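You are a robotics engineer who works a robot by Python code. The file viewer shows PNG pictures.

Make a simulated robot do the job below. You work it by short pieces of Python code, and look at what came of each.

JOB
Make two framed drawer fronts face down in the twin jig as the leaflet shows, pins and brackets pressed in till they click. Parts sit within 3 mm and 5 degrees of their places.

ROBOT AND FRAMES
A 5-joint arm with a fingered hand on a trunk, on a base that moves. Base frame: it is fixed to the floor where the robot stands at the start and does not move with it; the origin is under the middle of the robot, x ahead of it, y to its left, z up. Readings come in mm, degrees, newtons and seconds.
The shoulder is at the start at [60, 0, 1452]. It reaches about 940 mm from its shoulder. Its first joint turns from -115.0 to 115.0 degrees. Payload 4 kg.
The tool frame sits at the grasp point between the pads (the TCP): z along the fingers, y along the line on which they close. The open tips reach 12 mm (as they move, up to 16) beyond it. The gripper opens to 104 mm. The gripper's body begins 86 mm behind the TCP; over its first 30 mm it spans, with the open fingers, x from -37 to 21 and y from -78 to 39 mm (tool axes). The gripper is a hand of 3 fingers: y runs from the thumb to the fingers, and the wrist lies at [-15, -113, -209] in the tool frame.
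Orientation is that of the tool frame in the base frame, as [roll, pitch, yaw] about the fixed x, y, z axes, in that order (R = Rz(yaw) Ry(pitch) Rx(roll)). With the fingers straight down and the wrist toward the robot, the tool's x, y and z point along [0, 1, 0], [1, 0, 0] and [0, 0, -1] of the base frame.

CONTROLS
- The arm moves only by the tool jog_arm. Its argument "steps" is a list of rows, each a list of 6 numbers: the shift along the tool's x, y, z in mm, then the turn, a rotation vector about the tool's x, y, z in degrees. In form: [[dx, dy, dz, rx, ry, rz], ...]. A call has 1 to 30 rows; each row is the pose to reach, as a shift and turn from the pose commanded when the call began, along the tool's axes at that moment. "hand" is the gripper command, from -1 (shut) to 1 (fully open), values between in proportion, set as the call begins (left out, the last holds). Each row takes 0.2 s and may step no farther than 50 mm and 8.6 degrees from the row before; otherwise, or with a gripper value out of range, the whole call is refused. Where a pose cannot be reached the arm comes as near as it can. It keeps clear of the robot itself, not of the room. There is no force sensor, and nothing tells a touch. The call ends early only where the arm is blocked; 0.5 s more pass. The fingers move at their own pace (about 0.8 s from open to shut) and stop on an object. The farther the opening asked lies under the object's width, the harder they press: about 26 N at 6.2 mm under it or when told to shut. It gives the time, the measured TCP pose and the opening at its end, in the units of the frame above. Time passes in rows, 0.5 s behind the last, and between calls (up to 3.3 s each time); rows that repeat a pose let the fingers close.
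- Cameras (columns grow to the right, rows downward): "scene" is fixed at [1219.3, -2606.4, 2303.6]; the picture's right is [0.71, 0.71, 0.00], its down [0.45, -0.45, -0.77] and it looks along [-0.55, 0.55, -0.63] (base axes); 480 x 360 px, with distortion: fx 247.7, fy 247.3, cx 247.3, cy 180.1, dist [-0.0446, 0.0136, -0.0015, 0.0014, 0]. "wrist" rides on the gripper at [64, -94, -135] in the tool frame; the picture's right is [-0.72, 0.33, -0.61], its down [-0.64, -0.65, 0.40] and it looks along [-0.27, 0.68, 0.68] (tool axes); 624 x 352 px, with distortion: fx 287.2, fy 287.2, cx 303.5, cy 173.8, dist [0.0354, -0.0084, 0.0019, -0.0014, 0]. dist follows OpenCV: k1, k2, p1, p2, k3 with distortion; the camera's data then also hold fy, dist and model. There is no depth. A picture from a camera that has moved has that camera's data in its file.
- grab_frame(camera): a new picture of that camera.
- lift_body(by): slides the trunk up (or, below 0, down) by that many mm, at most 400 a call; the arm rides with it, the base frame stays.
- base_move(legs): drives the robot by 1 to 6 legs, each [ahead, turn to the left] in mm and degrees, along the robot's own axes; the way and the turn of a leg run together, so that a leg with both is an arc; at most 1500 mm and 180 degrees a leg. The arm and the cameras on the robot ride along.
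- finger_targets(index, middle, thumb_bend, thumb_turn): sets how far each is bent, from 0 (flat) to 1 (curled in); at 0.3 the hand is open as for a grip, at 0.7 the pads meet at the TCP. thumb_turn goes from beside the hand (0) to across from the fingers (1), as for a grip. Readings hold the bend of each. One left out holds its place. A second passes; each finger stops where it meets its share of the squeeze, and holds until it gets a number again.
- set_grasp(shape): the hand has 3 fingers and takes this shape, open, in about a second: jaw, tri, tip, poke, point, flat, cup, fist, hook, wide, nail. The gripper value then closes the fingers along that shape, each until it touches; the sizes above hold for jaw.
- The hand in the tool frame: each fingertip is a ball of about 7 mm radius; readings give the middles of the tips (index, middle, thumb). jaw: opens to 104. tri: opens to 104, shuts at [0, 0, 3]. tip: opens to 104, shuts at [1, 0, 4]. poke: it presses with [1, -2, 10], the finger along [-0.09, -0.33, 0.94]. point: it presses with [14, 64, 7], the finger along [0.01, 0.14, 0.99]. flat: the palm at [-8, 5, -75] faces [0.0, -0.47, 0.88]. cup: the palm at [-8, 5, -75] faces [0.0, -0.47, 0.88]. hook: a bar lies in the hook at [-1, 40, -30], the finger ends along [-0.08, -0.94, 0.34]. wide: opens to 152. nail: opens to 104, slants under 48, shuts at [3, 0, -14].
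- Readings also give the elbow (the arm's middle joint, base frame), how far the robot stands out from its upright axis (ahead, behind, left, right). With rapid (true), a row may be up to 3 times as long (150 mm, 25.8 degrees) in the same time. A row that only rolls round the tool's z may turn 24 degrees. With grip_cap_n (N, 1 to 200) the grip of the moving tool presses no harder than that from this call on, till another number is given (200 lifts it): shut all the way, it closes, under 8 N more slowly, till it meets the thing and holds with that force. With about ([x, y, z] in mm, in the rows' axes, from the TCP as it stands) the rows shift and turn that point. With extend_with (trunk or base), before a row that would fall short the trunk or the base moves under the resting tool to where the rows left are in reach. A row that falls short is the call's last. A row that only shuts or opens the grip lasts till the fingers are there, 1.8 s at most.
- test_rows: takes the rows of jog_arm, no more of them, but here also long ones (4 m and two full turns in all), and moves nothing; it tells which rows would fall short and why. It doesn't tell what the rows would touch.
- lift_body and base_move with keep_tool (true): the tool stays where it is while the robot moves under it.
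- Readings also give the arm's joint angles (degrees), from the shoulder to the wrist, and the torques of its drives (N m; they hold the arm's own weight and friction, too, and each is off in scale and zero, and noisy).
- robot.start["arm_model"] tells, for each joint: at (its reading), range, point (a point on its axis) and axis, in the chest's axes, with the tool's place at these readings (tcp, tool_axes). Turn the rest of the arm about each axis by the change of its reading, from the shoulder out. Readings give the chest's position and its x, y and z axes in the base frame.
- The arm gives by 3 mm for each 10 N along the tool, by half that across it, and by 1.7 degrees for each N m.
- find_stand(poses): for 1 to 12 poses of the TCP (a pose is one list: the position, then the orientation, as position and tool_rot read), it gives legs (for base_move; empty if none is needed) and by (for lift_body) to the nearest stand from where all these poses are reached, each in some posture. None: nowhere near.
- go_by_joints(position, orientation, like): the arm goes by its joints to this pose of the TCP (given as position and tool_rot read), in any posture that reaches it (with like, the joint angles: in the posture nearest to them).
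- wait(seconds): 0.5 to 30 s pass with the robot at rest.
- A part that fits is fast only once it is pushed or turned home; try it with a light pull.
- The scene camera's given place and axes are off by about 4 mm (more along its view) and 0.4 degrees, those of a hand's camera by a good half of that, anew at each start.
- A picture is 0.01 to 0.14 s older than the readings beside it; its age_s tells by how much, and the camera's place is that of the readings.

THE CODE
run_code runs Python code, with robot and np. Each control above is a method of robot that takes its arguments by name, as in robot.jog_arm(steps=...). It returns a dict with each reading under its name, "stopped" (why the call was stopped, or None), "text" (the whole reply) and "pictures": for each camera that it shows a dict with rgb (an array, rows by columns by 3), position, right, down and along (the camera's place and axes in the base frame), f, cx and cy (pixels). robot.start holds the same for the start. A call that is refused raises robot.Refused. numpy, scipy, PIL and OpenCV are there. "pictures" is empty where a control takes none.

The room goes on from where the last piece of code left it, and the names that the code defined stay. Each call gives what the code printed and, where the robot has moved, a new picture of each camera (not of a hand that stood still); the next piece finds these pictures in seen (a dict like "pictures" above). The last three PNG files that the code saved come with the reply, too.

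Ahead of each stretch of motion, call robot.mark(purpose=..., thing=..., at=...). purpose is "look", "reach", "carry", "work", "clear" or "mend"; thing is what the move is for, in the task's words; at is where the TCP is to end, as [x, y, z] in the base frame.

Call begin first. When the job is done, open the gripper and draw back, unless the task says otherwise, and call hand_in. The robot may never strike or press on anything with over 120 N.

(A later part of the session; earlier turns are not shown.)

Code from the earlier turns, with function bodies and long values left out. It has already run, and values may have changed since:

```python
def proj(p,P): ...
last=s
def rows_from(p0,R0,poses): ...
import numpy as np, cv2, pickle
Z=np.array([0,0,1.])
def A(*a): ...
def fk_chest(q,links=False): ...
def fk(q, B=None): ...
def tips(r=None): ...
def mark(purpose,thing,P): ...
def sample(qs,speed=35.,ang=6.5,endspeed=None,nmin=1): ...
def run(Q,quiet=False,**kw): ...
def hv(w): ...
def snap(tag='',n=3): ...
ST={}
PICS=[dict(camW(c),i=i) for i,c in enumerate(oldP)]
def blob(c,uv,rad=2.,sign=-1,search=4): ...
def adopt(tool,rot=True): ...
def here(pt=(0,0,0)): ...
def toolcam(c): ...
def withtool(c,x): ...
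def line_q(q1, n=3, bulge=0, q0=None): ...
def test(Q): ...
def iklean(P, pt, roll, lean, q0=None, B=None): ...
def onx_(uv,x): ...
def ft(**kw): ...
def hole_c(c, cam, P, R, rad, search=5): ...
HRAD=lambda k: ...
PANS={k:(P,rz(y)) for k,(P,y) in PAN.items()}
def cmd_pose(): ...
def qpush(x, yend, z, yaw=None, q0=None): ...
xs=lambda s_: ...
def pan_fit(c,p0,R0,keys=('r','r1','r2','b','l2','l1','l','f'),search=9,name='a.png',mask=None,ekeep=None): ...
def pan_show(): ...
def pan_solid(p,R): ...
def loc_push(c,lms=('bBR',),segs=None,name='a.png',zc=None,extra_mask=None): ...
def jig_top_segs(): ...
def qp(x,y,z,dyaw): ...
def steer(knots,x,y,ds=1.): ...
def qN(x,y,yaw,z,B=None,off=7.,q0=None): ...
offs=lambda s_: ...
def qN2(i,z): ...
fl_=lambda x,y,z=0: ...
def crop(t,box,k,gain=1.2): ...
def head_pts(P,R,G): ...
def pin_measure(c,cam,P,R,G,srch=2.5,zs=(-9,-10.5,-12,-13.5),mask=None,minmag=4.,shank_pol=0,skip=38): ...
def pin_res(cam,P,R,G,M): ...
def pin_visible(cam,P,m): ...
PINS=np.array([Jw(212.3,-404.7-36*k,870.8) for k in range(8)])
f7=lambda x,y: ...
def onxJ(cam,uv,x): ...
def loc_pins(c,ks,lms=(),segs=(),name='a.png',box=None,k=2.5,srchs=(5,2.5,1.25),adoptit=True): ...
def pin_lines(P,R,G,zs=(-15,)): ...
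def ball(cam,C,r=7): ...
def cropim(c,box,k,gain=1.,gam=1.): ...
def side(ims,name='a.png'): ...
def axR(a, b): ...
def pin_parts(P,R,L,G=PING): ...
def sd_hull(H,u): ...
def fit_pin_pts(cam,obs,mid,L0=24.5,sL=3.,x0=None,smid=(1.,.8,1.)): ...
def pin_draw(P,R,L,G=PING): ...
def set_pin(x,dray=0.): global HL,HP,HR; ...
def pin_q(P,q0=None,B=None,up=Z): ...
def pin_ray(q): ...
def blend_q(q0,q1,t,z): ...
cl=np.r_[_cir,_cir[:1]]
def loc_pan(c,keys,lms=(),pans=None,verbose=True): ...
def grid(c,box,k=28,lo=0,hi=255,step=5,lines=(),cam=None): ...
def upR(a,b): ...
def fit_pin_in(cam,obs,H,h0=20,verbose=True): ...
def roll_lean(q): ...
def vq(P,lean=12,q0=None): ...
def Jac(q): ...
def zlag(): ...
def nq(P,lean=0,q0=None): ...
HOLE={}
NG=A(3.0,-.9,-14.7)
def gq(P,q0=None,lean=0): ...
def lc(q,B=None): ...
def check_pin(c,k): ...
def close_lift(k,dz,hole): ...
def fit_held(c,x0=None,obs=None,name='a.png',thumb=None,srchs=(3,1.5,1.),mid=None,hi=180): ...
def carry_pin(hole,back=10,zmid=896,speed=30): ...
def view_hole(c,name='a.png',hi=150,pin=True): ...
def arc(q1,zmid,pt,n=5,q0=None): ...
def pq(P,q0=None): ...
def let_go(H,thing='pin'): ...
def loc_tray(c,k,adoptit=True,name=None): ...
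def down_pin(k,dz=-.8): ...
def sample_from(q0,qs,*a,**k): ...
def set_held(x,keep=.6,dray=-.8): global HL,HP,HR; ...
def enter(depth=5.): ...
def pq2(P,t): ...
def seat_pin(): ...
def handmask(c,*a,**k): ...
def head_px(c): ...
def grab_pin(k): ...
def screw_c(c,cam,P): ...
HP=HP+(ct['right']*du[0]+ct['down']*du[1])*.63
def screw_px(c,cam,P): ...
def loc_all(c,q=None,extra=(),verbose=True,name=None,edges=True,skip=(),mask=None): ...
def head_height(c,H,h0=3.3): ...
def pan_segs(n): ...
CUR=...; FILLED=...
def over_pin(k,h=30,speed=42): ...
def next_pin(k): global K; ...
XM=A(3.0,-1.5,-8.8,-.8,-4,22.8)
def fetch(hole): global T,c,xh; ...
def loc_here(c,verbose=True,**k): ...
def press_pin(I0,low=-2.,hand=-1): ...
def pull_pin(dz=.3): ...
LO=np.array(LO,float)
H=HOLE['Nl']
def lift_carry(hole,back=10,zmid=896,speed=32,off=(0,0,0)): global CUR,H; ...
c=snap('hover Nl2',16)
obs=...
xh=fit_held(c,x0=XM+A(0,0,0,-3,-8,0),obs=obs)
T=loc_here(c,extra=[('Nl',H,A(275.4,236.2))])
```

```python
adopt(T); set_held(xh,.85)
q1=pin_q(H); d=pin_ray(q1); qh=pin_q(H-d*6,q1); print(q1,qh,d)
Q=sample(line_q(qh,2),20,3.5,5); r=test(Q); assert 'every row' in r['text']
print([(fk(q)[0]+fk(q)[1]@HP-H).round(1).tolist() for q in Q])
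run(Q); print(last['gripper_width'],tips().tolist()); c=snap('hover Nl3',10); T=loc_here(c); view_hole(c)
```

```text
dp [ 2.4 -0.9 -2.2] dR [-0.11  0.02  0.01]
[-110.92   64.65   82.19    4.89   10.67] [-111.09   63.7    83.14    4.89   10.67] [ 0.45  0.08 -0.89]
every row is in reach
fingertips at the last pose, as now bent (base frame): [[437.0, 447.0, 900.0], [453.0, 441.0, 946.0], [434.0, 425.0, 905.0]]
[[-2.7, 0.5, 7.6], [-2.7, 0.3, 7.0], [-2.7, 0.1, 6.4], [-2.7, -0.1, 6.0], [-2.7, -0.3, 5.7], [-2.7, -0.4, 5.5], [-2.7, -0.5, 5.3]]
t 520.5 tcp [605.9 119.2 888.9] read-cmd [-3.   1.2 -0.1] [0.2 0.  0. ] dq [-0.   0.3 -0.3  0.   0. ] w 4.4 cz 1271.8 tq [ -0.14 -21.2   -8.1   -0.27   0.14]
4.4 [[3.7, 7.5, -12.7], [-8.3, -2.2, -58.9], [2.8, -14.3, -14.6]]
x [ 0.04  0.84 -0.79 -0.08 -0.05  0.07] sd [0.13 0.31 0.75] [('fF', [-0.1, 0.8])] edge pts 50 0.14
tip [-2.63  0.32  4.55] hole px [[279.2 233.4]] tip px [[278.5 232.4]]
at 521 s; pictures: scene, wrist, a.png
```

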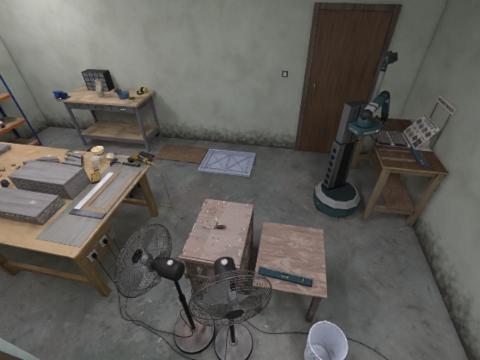

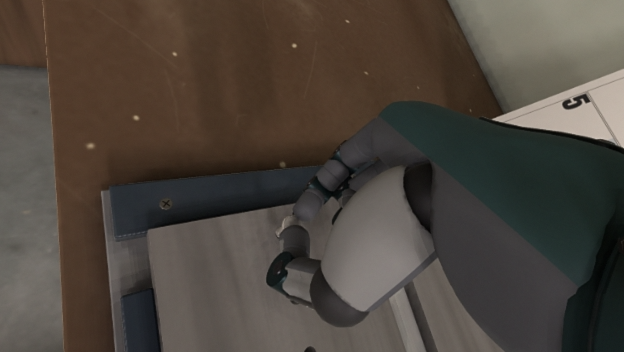

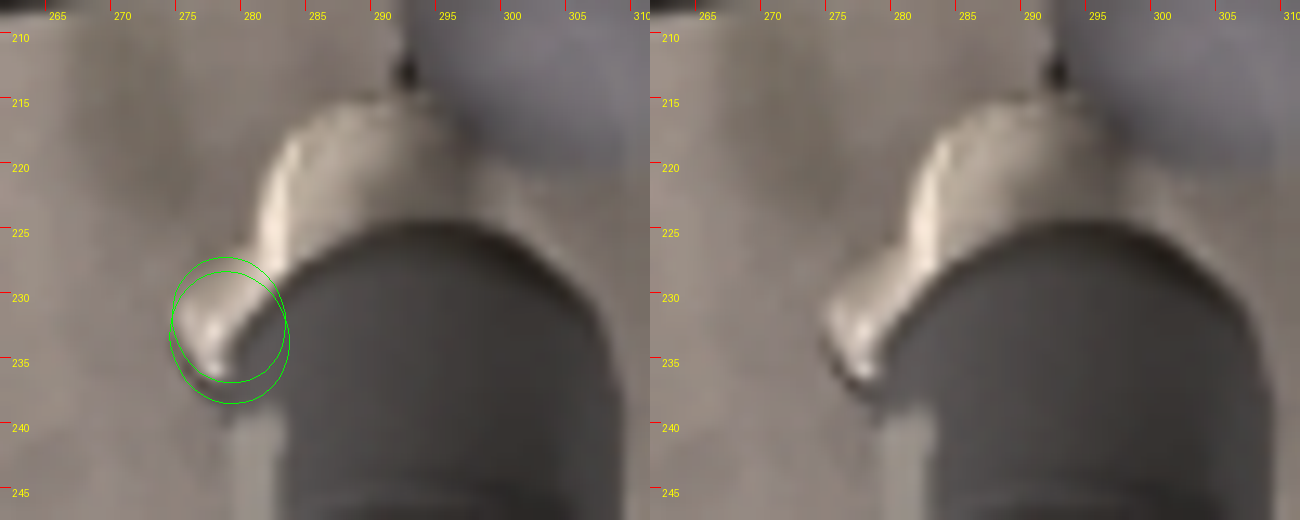

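```python
def enter(depth=5.):
    H=HOLE[CUR]; d=pin_ray(ST['q']); far=np.linalg.norm(here(HP)-H)>7.5
    run(([pin_q(H-d*5.5)] if far else [])+[pin_q(H-d*1.8),pin_q(H+d*.3-Z*.3),pin_q(H-Z*2.3),pin_q(H-Z*depth)]); print(last['gripper_width'],tips().tolist())
    return snap('mouth '+CUR,8)
adopt(T); c=enter(); T=loc_here(c); view_hole(c)
```

```text
dp [ 2.5 -0.  -3. ] dR [-0.19 -0.03  0.08]
t 522.2 tcp [610.  118.3 877.6] read-cmd [-1.6 -0.3 -1.1] [ 0.2  0.  -0.3] dq [-0.   0.3 -0.2 -0.2  0. ] w 5.2 cz 1271.8 tq [ -0.4  -20.55  -5.95   0.26   0.04]
5.2 [[3.7, 7.5, -12.7], [-8.3, -2.2, -58.9], [2.6, -12.9, -15.3]]
x [-0.64 -0.88 -0.97 -0.07 -0.07 -0.08] sd [0.12 0.28 0.71] [('fF', [0.1, 0.9])] edge pts 53 0.15
tip [-0.62 -0.9  -5.97] hole px [[283.2 228.9]] tip px [[278.5 232.4]]
at 522 s; pictures: scene, wrist, a.png
```

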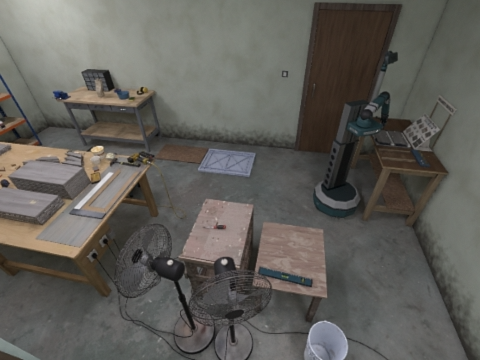

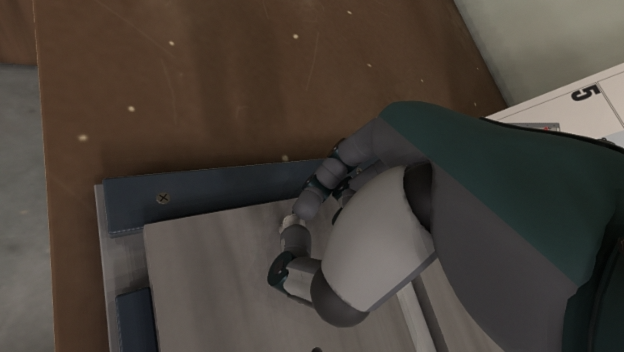

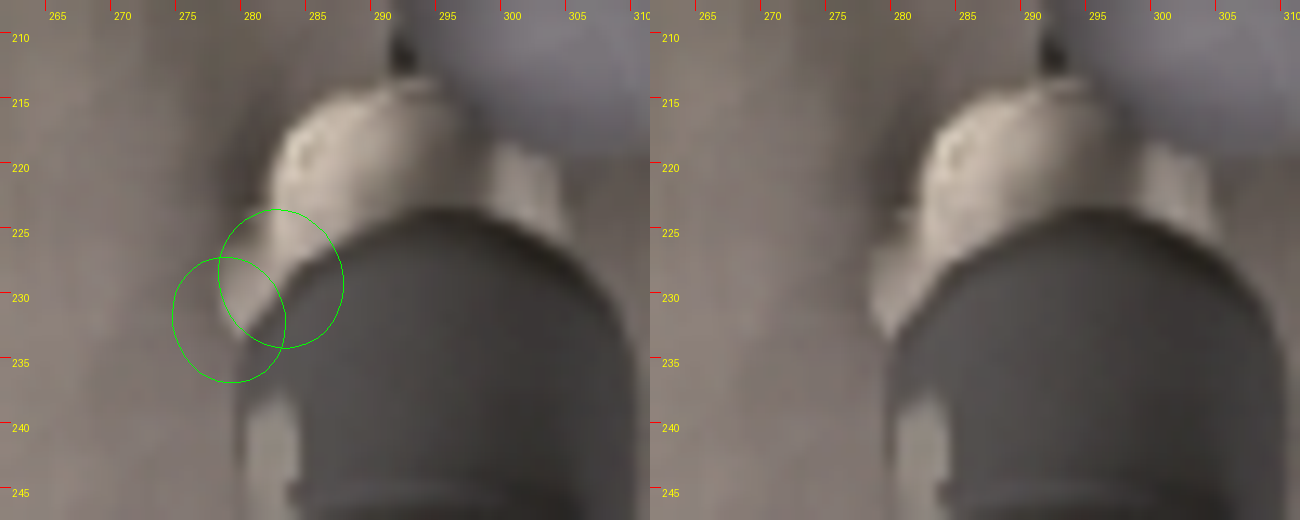

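```python
def seat_pin():
    H=HOLE[CUR]
    run([pin_q(H-Z*9),pin_q(H-Z*12.3)]); w=last['gripper_width']
    Gn=here(NG); mark('work','pin',H-Z*3); r0,l0=roll_lean(ST['q']); G1=H+Z*22.5
    ts=(.35,1.) if np.hypot(r0,l0)<5 else (.25,.6,1.)
    run([ST['q'].copy()]+[iklean(Gn+(G1-Gn)*t,NG,r0*(1-t),l0*(1-t)) for t in ts],hand=hv(20),grip_cap_n=200)
    c=snap('free '+CUR,4); T=loc_here(c,False); cam=withtool(c,np.zeros(6))
    I0=grid(c,(268,200,318,245),8,5,180,step=10,lines=pin_draw(H+Z*11,np.eye(3),23)[:2],cam=cam); p,R=T; hh=head_height(c,H,11); print('NG rel hole',(p+R@NG-H).round(1),'head',hh)
    I0.save('a.png'); assert 8<hh[2]<14.5
    return I0
ST['dp']=ST['dp']+A(-.4,-.7,0)
I0=seat_pin(); c=press_pin(I0,hand=hv(4))
```

```text
t 523.1 tcp [608.3 118.2 873.6] read-cmd [-3.2 -0.4  2.2] [ 0.2  0.  -0.3] dq [-0.  0. -0. -0.  0.] w 5.3 cz 1271.8 tq [ -0.6  -17.83  -5.74   0.15   0.08]
t 525.0 tcp [610.  119.  878.7] read-cmd [-2.5 -0.4  0. ] [-0.   0.1 -0.3] dq [ 0.   0.2 -0.2  0.2  0.1] w 20.2 cz 1271.8 tq [ -0.42 -21.62  -6.89  -0.49   0.11]
NG rel hole [-0.6 -0.3 22.2] head [-0.09  0.02 10.9 ]
t 527.5 tcp [612.4 122.2 862.3] read-cmd [-1.5  2.   8.1] [ 0.4 -0.  -0.1] dq [-0.  -0.6  0.2  0.3  0.1] w 7.6 cz 1272.1 tq [ -0.05 -10.31  -2.02   1.24  -0.11]
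[[3.5, 7.4, -16.6], [-8.2, -3.6, -48.7], [1.5, -11.0, -17.5]]
tips over panel [array([8. , 7.7, 2.3]), array([-1. , -8.4,  3.2])]
t 528.6 tcp [610.9 118.4 870.8] read-cmd [-1.6 -1.   0.1] [ 0.1  0.2 -0.1] dq [0.  0.1 0.  0.1 0.1] w 4.0 cz 1272.6 tq [  0.04 -20.9   -7.6   -0.36   0.1 ]
t 530.1 tcp [610.  119.5 863. ] read-cmd [-2.5  0.  -0.5] [ 0.1  0.2 -0.1] dq [-0.1  0.3 -0.2  0.2  0.2] w 22.1 cz 1272.7 tq [ -0.1  -21.4   -6.68  -0.45   0.11]
x [-0.59 -0.23 -1.24 -0.06 -0.05 -0.06] sd [0.28 0.42 0.64] [('fF', [-0.5, 0.3])] edge pts 55 0.18
NG rel hole [-0.6 -0.2  6.1] head [0.36 0.01 3.06]
at 530 s; pictures: scene, wrist, a.png, b.png
```

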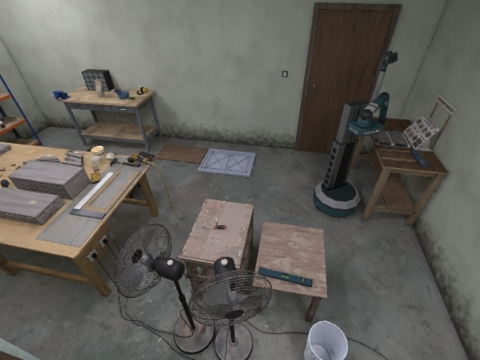

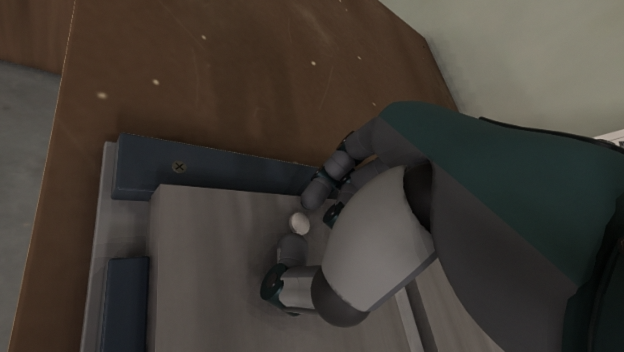

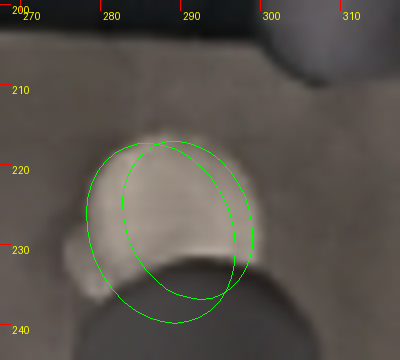

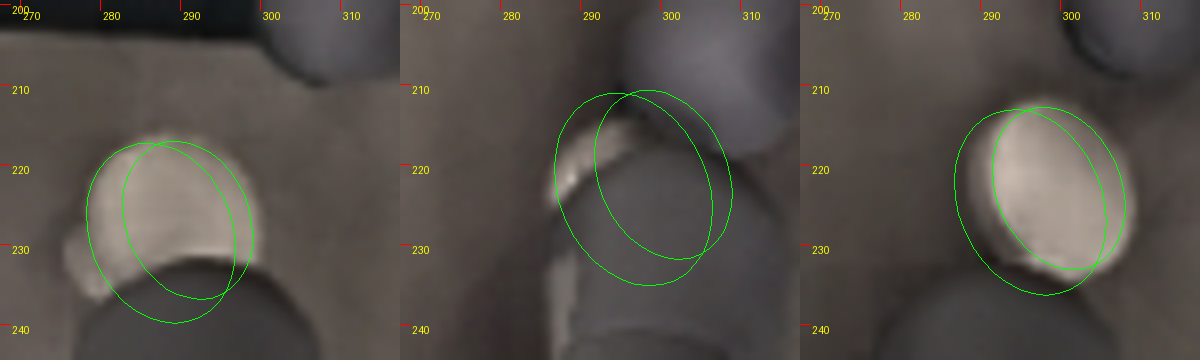

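```python
c=snap('home Nl2',12); T=loc_here(c,name='b.png'); print(head_px(c),head_height(c,H))
cb=[z for z in PICS if z['tag']=='home Nb'][-1]
side([grid(c,(278,203,318,243),16,15,170),grid(cb,(278,203,318,243),16,15,170)])
```

```text
x [-0.65 -0.23 -1.23 -0.07 -0.05 -0.04] sd [0.28 0.42 0.65] [('fF', [-0.3, 0.3])] edge pts 55 0.17
[299.49 223.84] [0.32 0.03 3.03]
at 530 s; pictures: b.png, a.png
```

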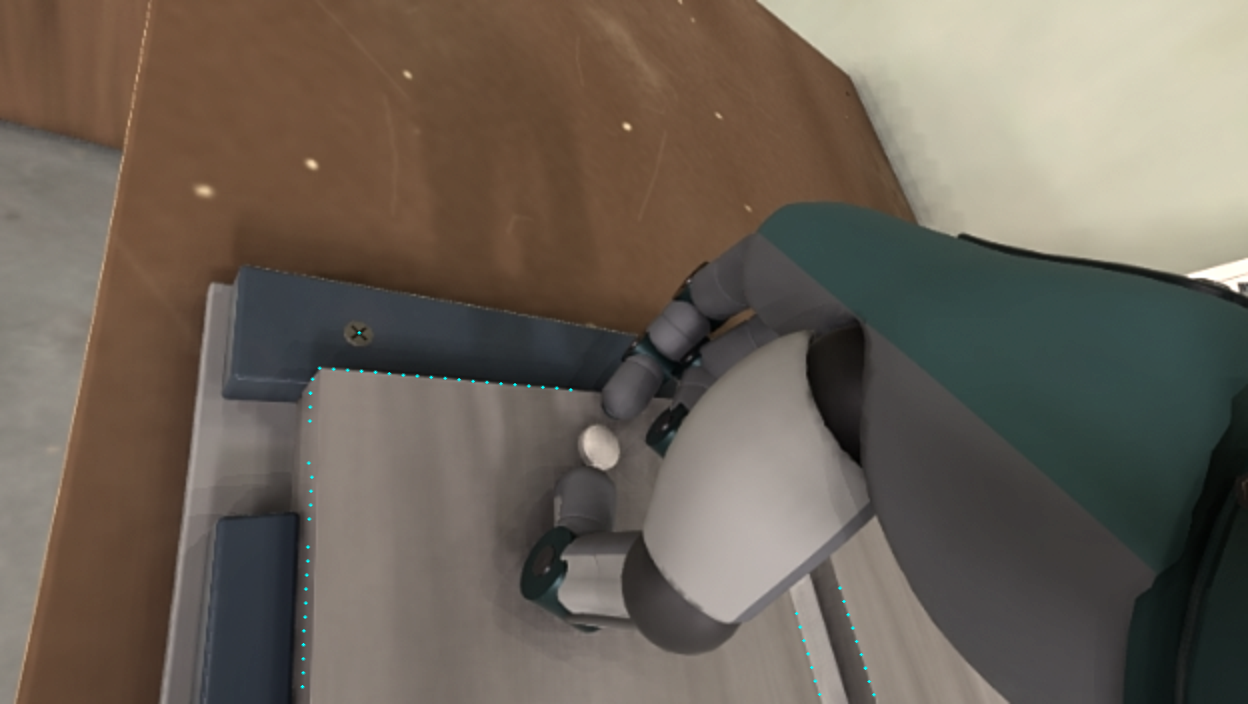

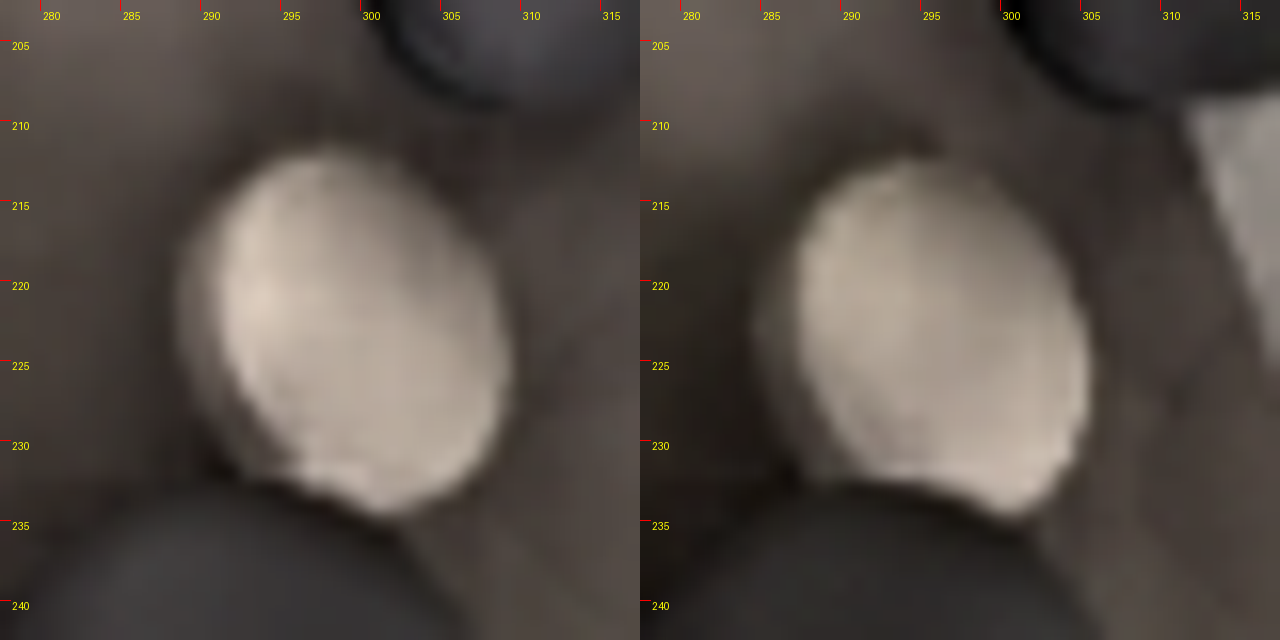

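```python
c=pull_pin(0.)
```

```text
t 532.0 tcp [609.6 118.9 863. ] read-cmd [-2.9 -0.6 -0.5] [ 0.1  0.2 -0.1] dq [ 0.   0.3 -0.3  0.2  0.2] w 9.4 cz 1272.7 tq [ -0.4  -19.84  -5.45   0.22   0.07]
t 532.9 tcp [610.9 119.4 867.5] read-cmd [-1.6 -0.1  0.2] [ 0.1  0.2 -0.1] dq [ 0.   0.2 -0.3  0.3  0.1] w 6.5 cz 1272.7 tq [  0.2  -21.09  -7.26  -0.5    0.08]
pinch width 9.4 -> 6.5 rose 4.5 of 3.8 [[3.8, 6.5, -15.5], [-9.8, -3.5, -57.4], [2.9, -10.2, -16.9]]
head [-0.09  0.1   1.01]
Traceback (most recent call last):
  File "code337", line 1, in <module>
    c=pull_pin(0.)
  File "code326", line 8, in pull_pin
    assert rose<2.2 and last['gripper_width']>4, 'check the pull'
           ^^^^^^^^^^^^^^^^^^^^^^^^^^^^^^^^^^^^
AssertionError: check the pull
at 533 s; pictures: scene, wrist, a.png
```

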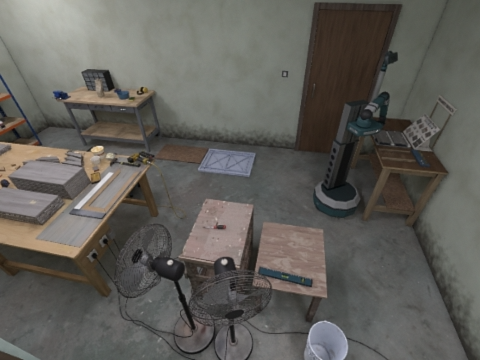

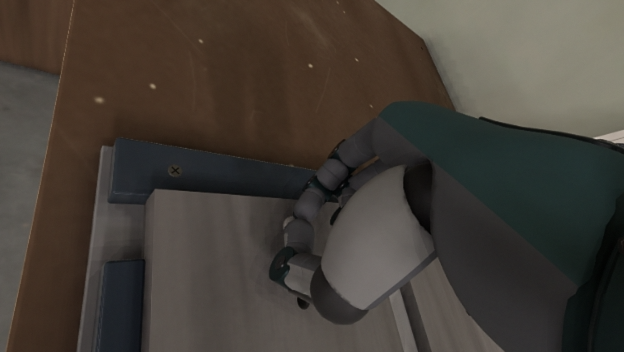

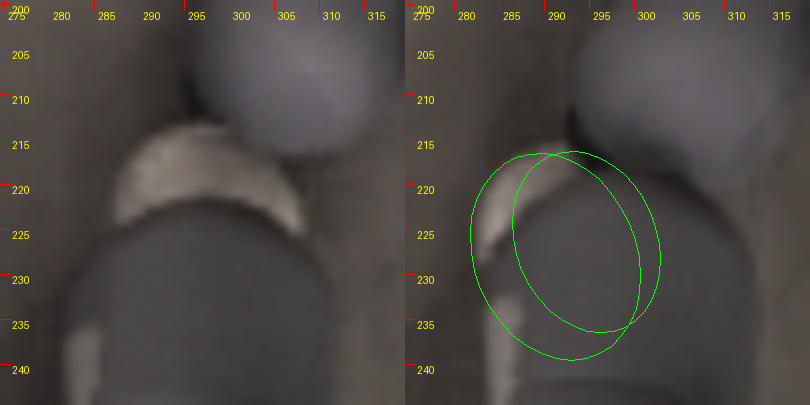

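```python
mark('clear','pin',H+Z*10); G=here(NG); G[2]=H[2]
run([gq(G+Z*12),gq(G+Z*17),gq(G+Z*26)],hand=hv(23),grip_cap_n=200)
c=snap('done Nl',10); T=loc_here(c,name='b.png'); print(head_height(c,H)); cam=withtool(c,np.zeros(6))
cf=[z for z in PICS if z['tag']=='free Nl'][-1]; camf=withtool(cf,np.zeros(6))
side([grid(cf,(262,208,306,252),14,15,170,lines=[H+cl*3.25],cam=camf),grid(c,(255,208,299,252),14,15,170,lines=pin_draw(H+Z*3.,np.eye(3),23)[:2],cam=cam)])
```

```text
t 534.3 tcp [609.6 119.6 882.8] read-cmd [-2.9  0.2  0.6] [ 0.2  0.1 -0.1] dq [-0.1  0.3 -0.2  0.2  0.2] w 22.6 cz 1272.7 tq [  0.03 -20.63  -7.62  -0.36   0.09]
x [-1.26  0.48  0.23 -0.02 -0.06 -0.14] sd [0.2  0.3  0.64] [('Fl2', [-0.0, -0.0]), ('fF', [1.3, 1.2])] edge pts 52 0.18
[ 0.08 -0.13  2.56]
at 534 s; pictures: scene, wrist, b.png, a.png
```

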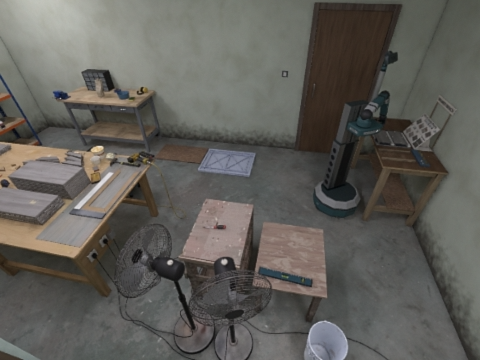

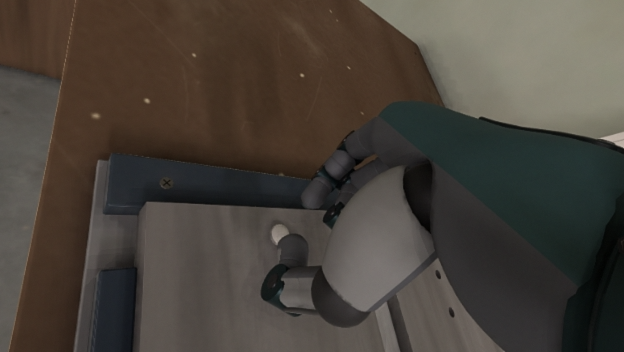

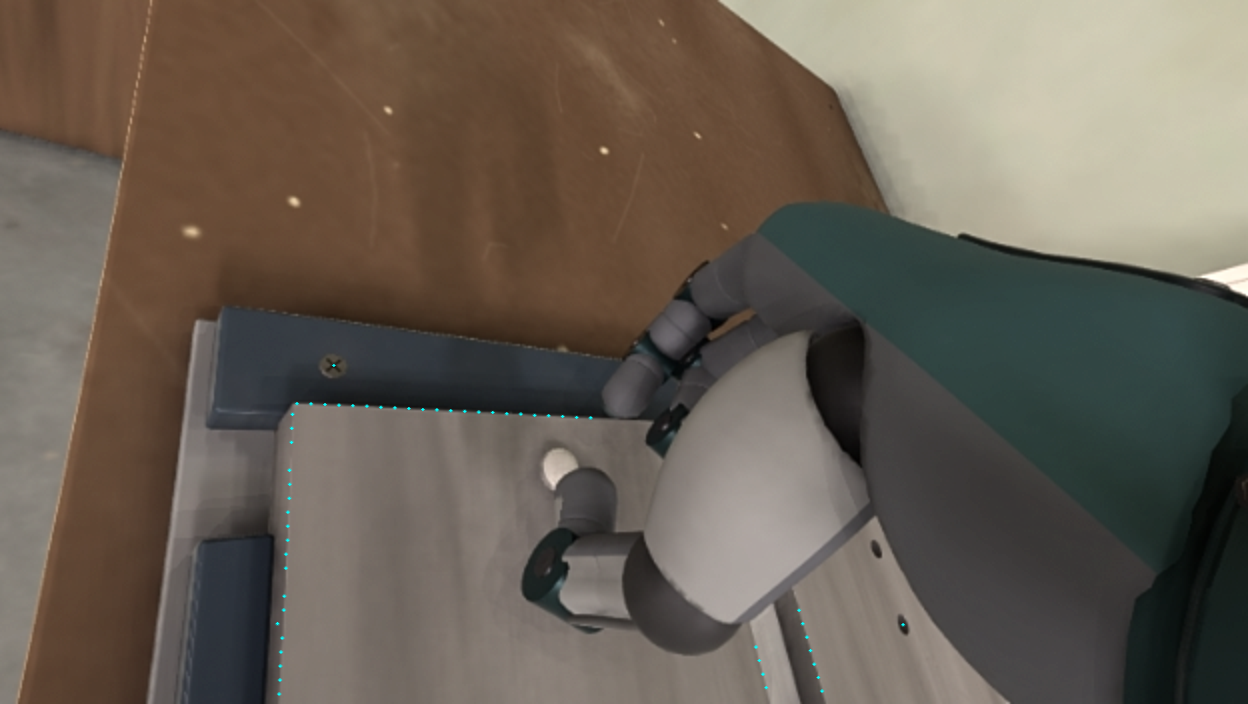

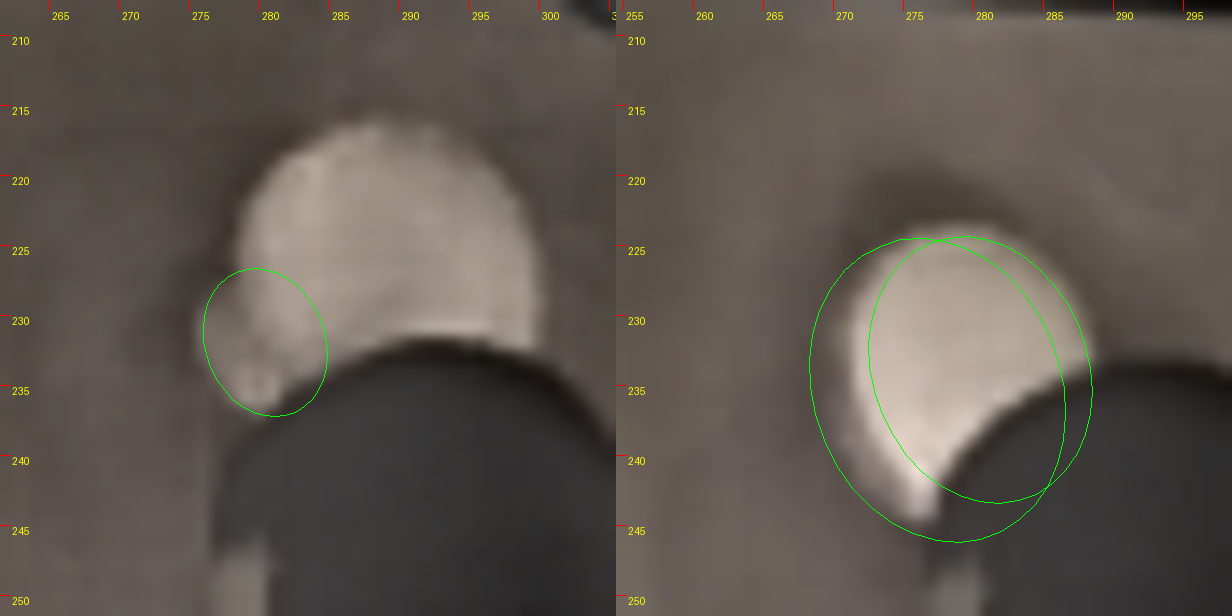

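```python
FILLED.add(CUR); ST['dp']=A(2,-1.8,-2.2); ST['dR']=np.eye(3); K=6
def over_pin(k,h=30,speed=42):
    G=PINS[k]+Z*4.3; mark('reach','pin',G-Z*14.7)
    q1=gq(G+Z*h,A(-52,66,83,-5,0)); Q=sample(arc(q1,918,NG),speed,6.5,14); cl_=min(lc(q) for q in Q); print(len(Q),'rows, leaflet',cl_); assert cl_>20 and len(Q)<28
    r=robot.test_rows(steps=rows_from(*fk_chest(ST['q']),[fk_chest(q) for q in Q])); assert 'every row is in reach' in r['text'],r['text']
    run(Q); return snap('over pin%d'%k,6)
c=over_pin(K); loc_tray(c,K,name='b.png')
```

```text
19 rows, leaflet 87
t 538.5 tcp [ 906.3 -478.9  890.4] read-cmd [-2.   0.7  0. ] [0.  0.3 0. ] dq [-0.   0.4 -0.4  0.4  0. ] w 22.6 cz 1272.7 tq [  0.25 -22.16  -7.53  -0.5    0.07]
x [-0.33  0.56 -0.51 -0.03  0.07 -0.02] sd [0.24 0.17 0.35] pins [(6, 12, np.float64(0.11)), (7, 0, None)] [('T3', array([-0.1,  0.1])), ('T4', array([ 0.1, -0.1])), ('T5', array([ 0.2, -0.1]))]
dp [ 1.7 -1.2 -2.7] dR [-0.03  0.07 -0.02]
at 539 s; pictures: scene, wrist, b.png
```

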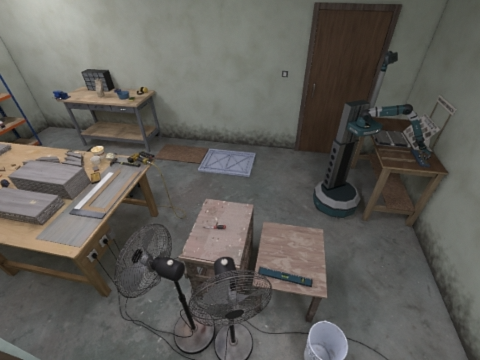

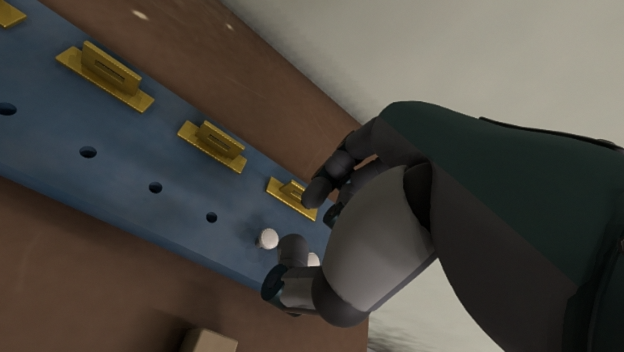

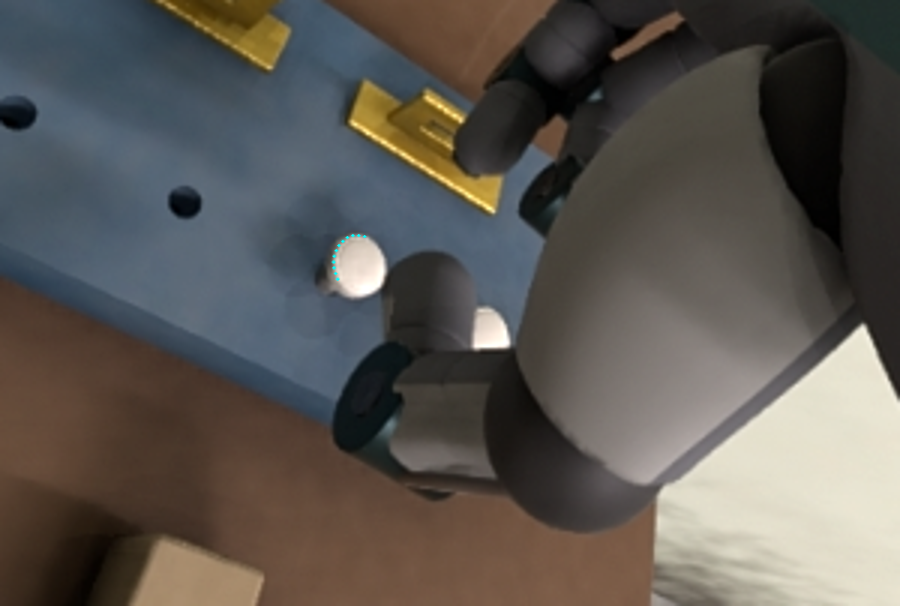

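```python
def grab_pin(k):
    c=down_pin(k,0.); u=head_px(c); ct=toolcam(c)
    print('head px',np.round(u,1))
    I0=grid(c,(265,190,335,255),7,5,200,step=10,lines=pin_draw(NG+A(-.6,0,4.3),axR(0,0),23)[:2],cam=ct)
    assert u is not None and abs(u[0]-297)<4 and abs(u[1]-225.5)<3.5
    run([ST['q'].copy()],hand=-1,grip_cap_n=6); print(last['gripper_width'],tips().tolist())
    c1=snap('pin%d closed'%k,4); side([I0,grid(c1,(265,190,335,255),7,5,200,step=10)]); return c1
fetch('Nf')
```

```text
t 540.1 tcp [ 907.1 -478.2  860.2] read-cmd [-1.1  1.3 -0.2] [-0.1  0.   0. ] dq [ 0.   0.2 -0.1 -0.1 -0.1] w 22.6 cz 1272.7 tq [ -0.14 -21.59  -7.97  -0.39   0.08]
head px [296.8 226.7]
t 541.8 tcp [ 907.2 -478.   860.2] read-cmd [-1.   1.5 -0.2] [-0.1 -0.1  0. ] dq [-0.1  0.2 -0.2 -0.1 -0.1] w 5.3 cz 1272.7 tq [ -0.15 -21.76  -6.95  -0.28   0.08]
5.3 [[4.2, 9.3, -13.3], [-9.1, -3.8, -53.0], [2.8, -12.1, -15.6]]
22 rows, leaflet 109 q [-108.   52.  118.  -25.    1.]
t 546.6 tcp [553.  -13.6 892.4] read-cmd [-1.5  0.1 -0. ] [ 0.1 -0.3  0. ] dq [ 0.1  0.3 -0.  -0.5 -0.2] w 4.7 cz 1272.7 tq [ -0.13 -16.93  -4.54  -0.49   0.16]
4.7 [[4.1, 8.2, -12.7], [-9.0, -3.3, -57.7], [2.8, -12.1, -15.6]]
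x [ 0.01 -0.89  1.01  0.18 -0.28 -0.04] sd [0.42 0.58 0.77] [('Nl1', [-0.0, 0.0])] edge pts 79 0.09
head [ 4.27 -0.62 -9.3 ] a,b [0.5 4.3] L 22.9 tip [ 4.47 -2.34 13.58] [[271.6 235.6]] n {'h': 19, 's': 17} rms 1.19
tip [-8.28 -3.06  9.73] hole px [[273.9 233.5]] tip px [[271.6 235.6]]
at 547 s; pictures: scene, wrist, c.png, a.png, b.png
```

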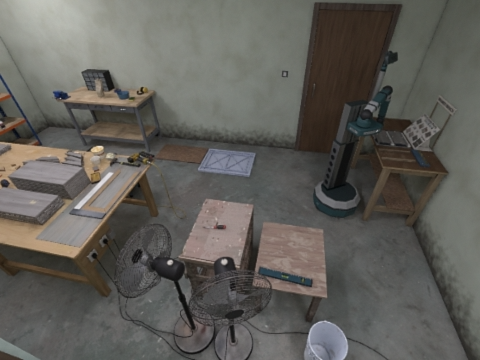

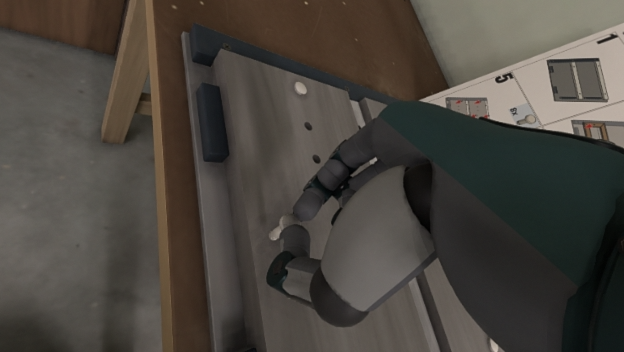

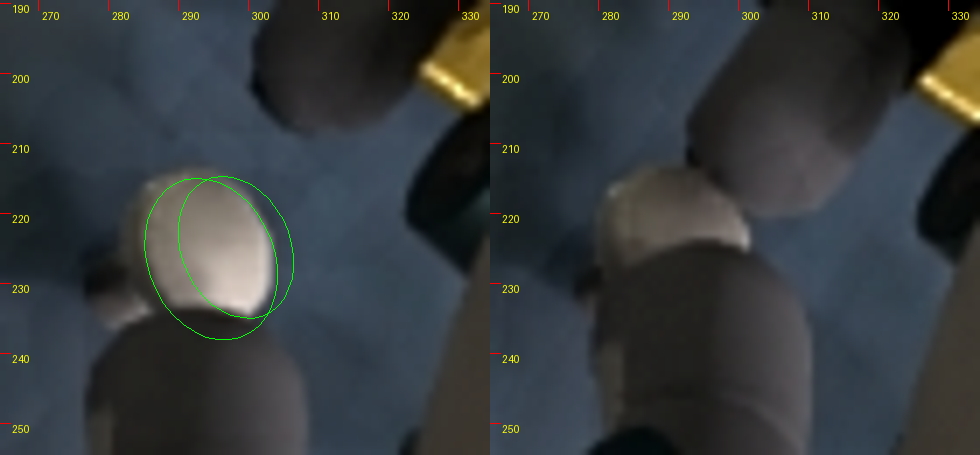

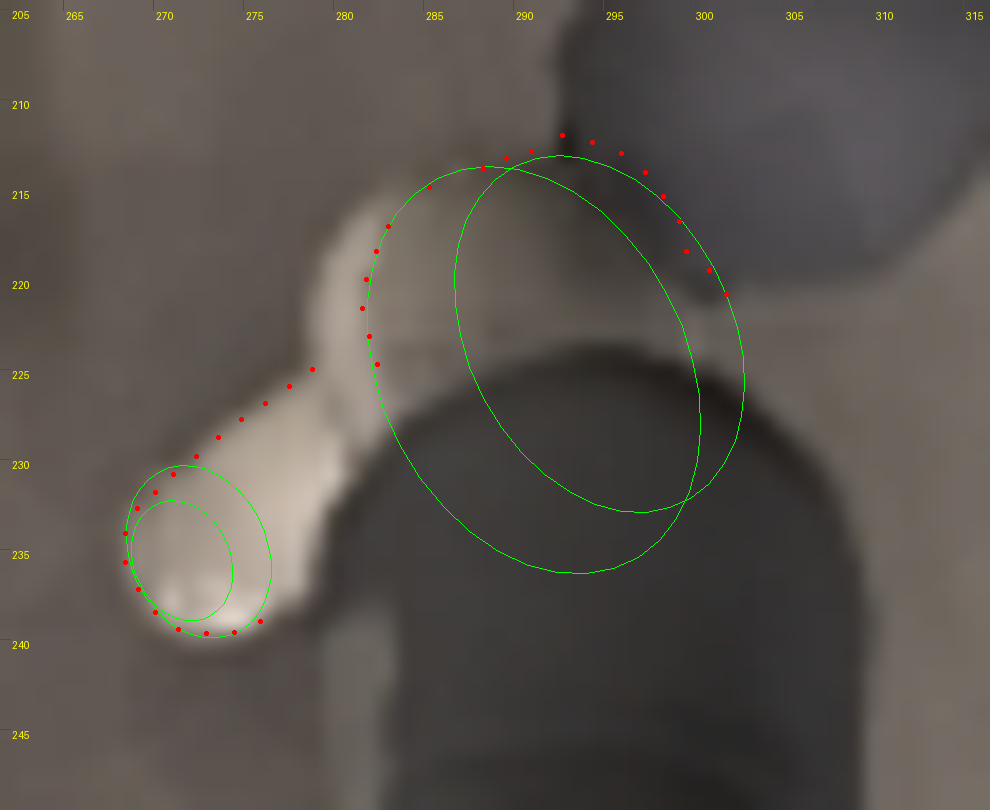

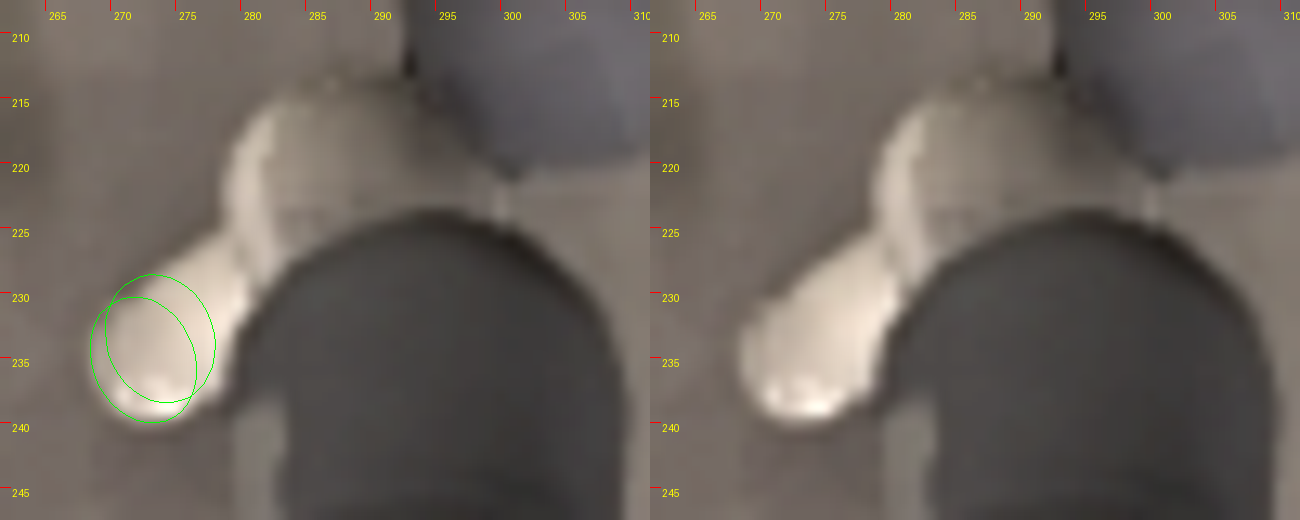

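```python
obs={'h':[(278.5,222),(279.2,218.5),(281.5,215.3),(285,213.5),(289,213.3),(278.8,225),(300.5,223)],'t':[(281.6,222),(282.2,218)],'s':[(268.4,234),(268.6,236.5),(269.8,238.8),(272,240),(275,239.5),(277.5,238.2),(270,230.7),(274,228),(277,226)]}
xh=fit_held(c,x0=XM+A(2,0,1,0,2,0),obs=obs,mid=A(4.2,-1.2,-8.8))
cam=withtool(c,np.zeros(6))
def head_lm(c,k):
    cam=withtool(c,np.zeros(6)); P=HOLE[k]+Z*2.4; a=proj(cam,P)[0]; return (k+'h',P,blob(c,a,rad=287*5/np.linalg.norm(P-cam['position']),sign=1,search=6))
ex=[head_lm(c,'Nl'),('Nl2',HOLE['Nl2'],hole_c(c,cam,HOLE['Nl2'],PANS['N'][1],4.25,5))]; print(ex)
T=loc_here(c,extra=ex,name='b.png'); set_held(xh,.7); view_hole(c,'c.png')
```

```text
head [ 5.53 -1.52 -8.57] a,b [-3.   1.5] L 22.7 tip [ 4.32 -2.13 14.07] [[271.5 235.7]] n {'h': 7, 't': 2, 's': 9} rms 1.0
[('Nlh', array([609.55, 120.47, 873.3 ]), array([300.26,  87.72])), ('Nl2', array([610.99,  49.22, 870.9 ]), array([316.04, 158.68]))]
x [-0.11 -1.02  1.19  0.2  -0.24  0.02] sd [0.39 0.39 0.69] [('Nlh', [-0.1, -0.2]), ('Nl2', [0.0, 0.0]), ('Nl1', [0.1, 0.1])] edge pts 75 0.11
tip [-8.18 -3.14  9.41] hole px [[273.9 233.4]] tip px [[271.5 235.7]]
at 547 s; pictures: a.png, b.png, c.png
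```

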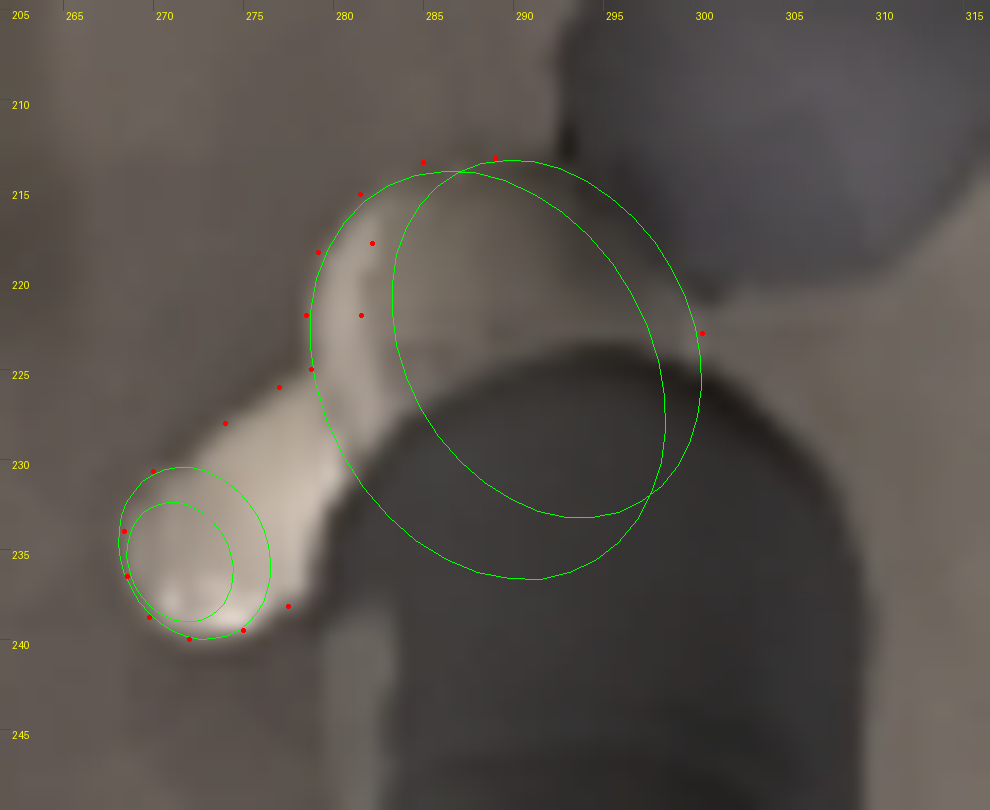

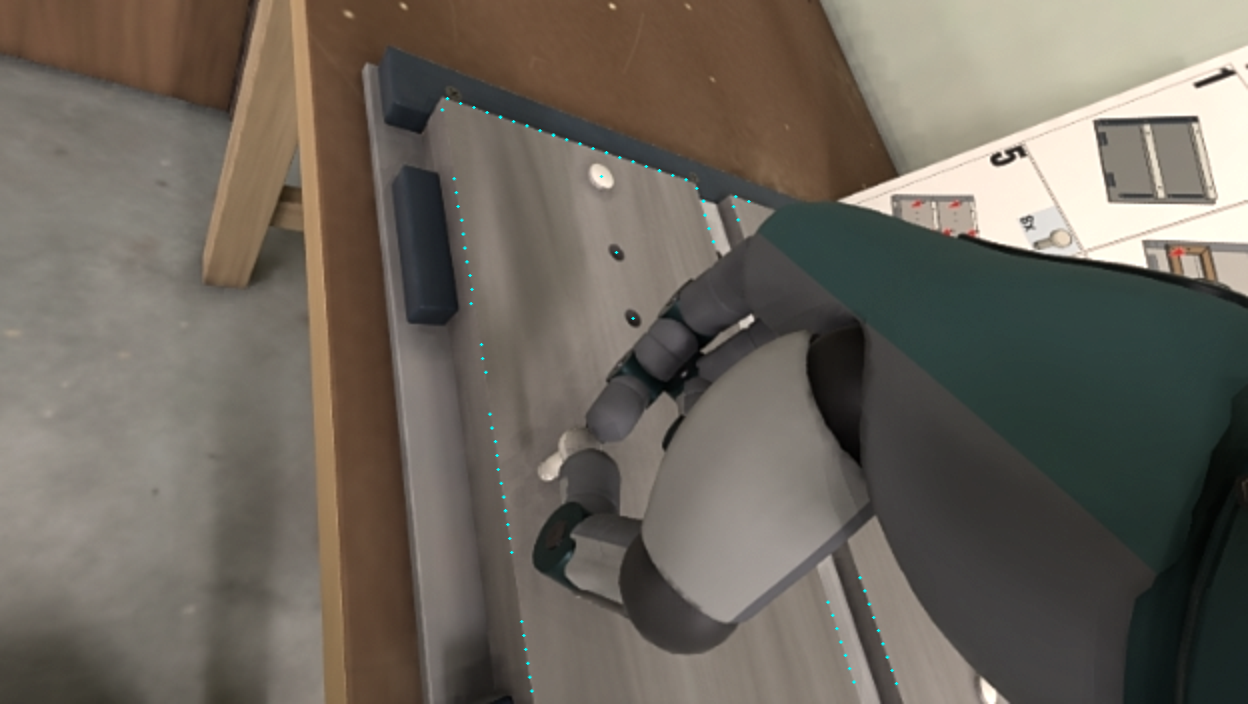

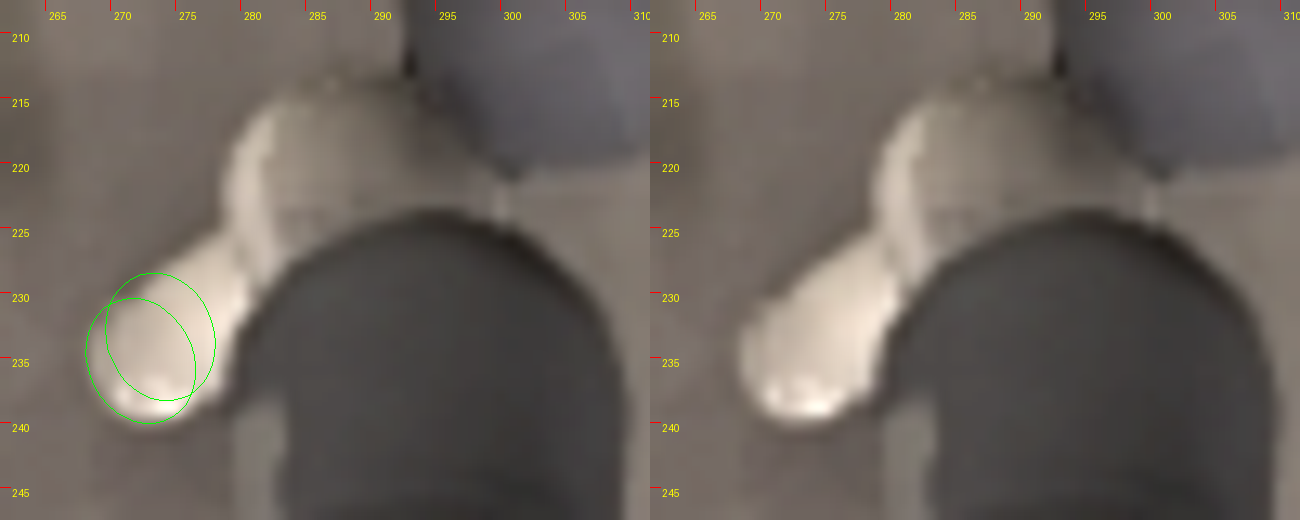

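```python
adopt(T); c=enter(4.); ex=[head_lm(c,'Nl')] if c.setdefault('tool',fk(ST['q'])) else []; T=loc_here(c,extra=ex); view_hole(c)
```

```text
dp [ 1.6 -2.3 -1.5] dR [ 0.17 -0.17  0.  ]
t 547.9 tcp [559.6 -11.5 881.3] read-cmd [-2.7  1.3  1.1] [-0.1  0.   0.2] dq [-0.   0.3 -0.2 -0.3 -0.1] w 4.8 cz 1272.7 tq [ -0.23 -16.99  -4.88  -0.49   0.08]
4.8 [[4.1, 8.2, -12.7], [-9.0, -3.3, -57.7], [2.8, -12.1, -15.6]]
x [-0.51  1.07  0.24  0.01 -0.03  0.17] sd [0.34 0.34 0.48] [('Nlh', [-0.2, -0.0]), ('Nl1', [0.1, 0.0]), ('Nl2', [0.0, 0.0]), ('bML', [-0.4, -0.0])] edge pts 80 0.14
tip [-0.51  1.06 -3.76] hole px [[275.9 235.5]] tip px [[271.5 235.7]]
at 548 s; pictures: scene, wrist, a.png
```

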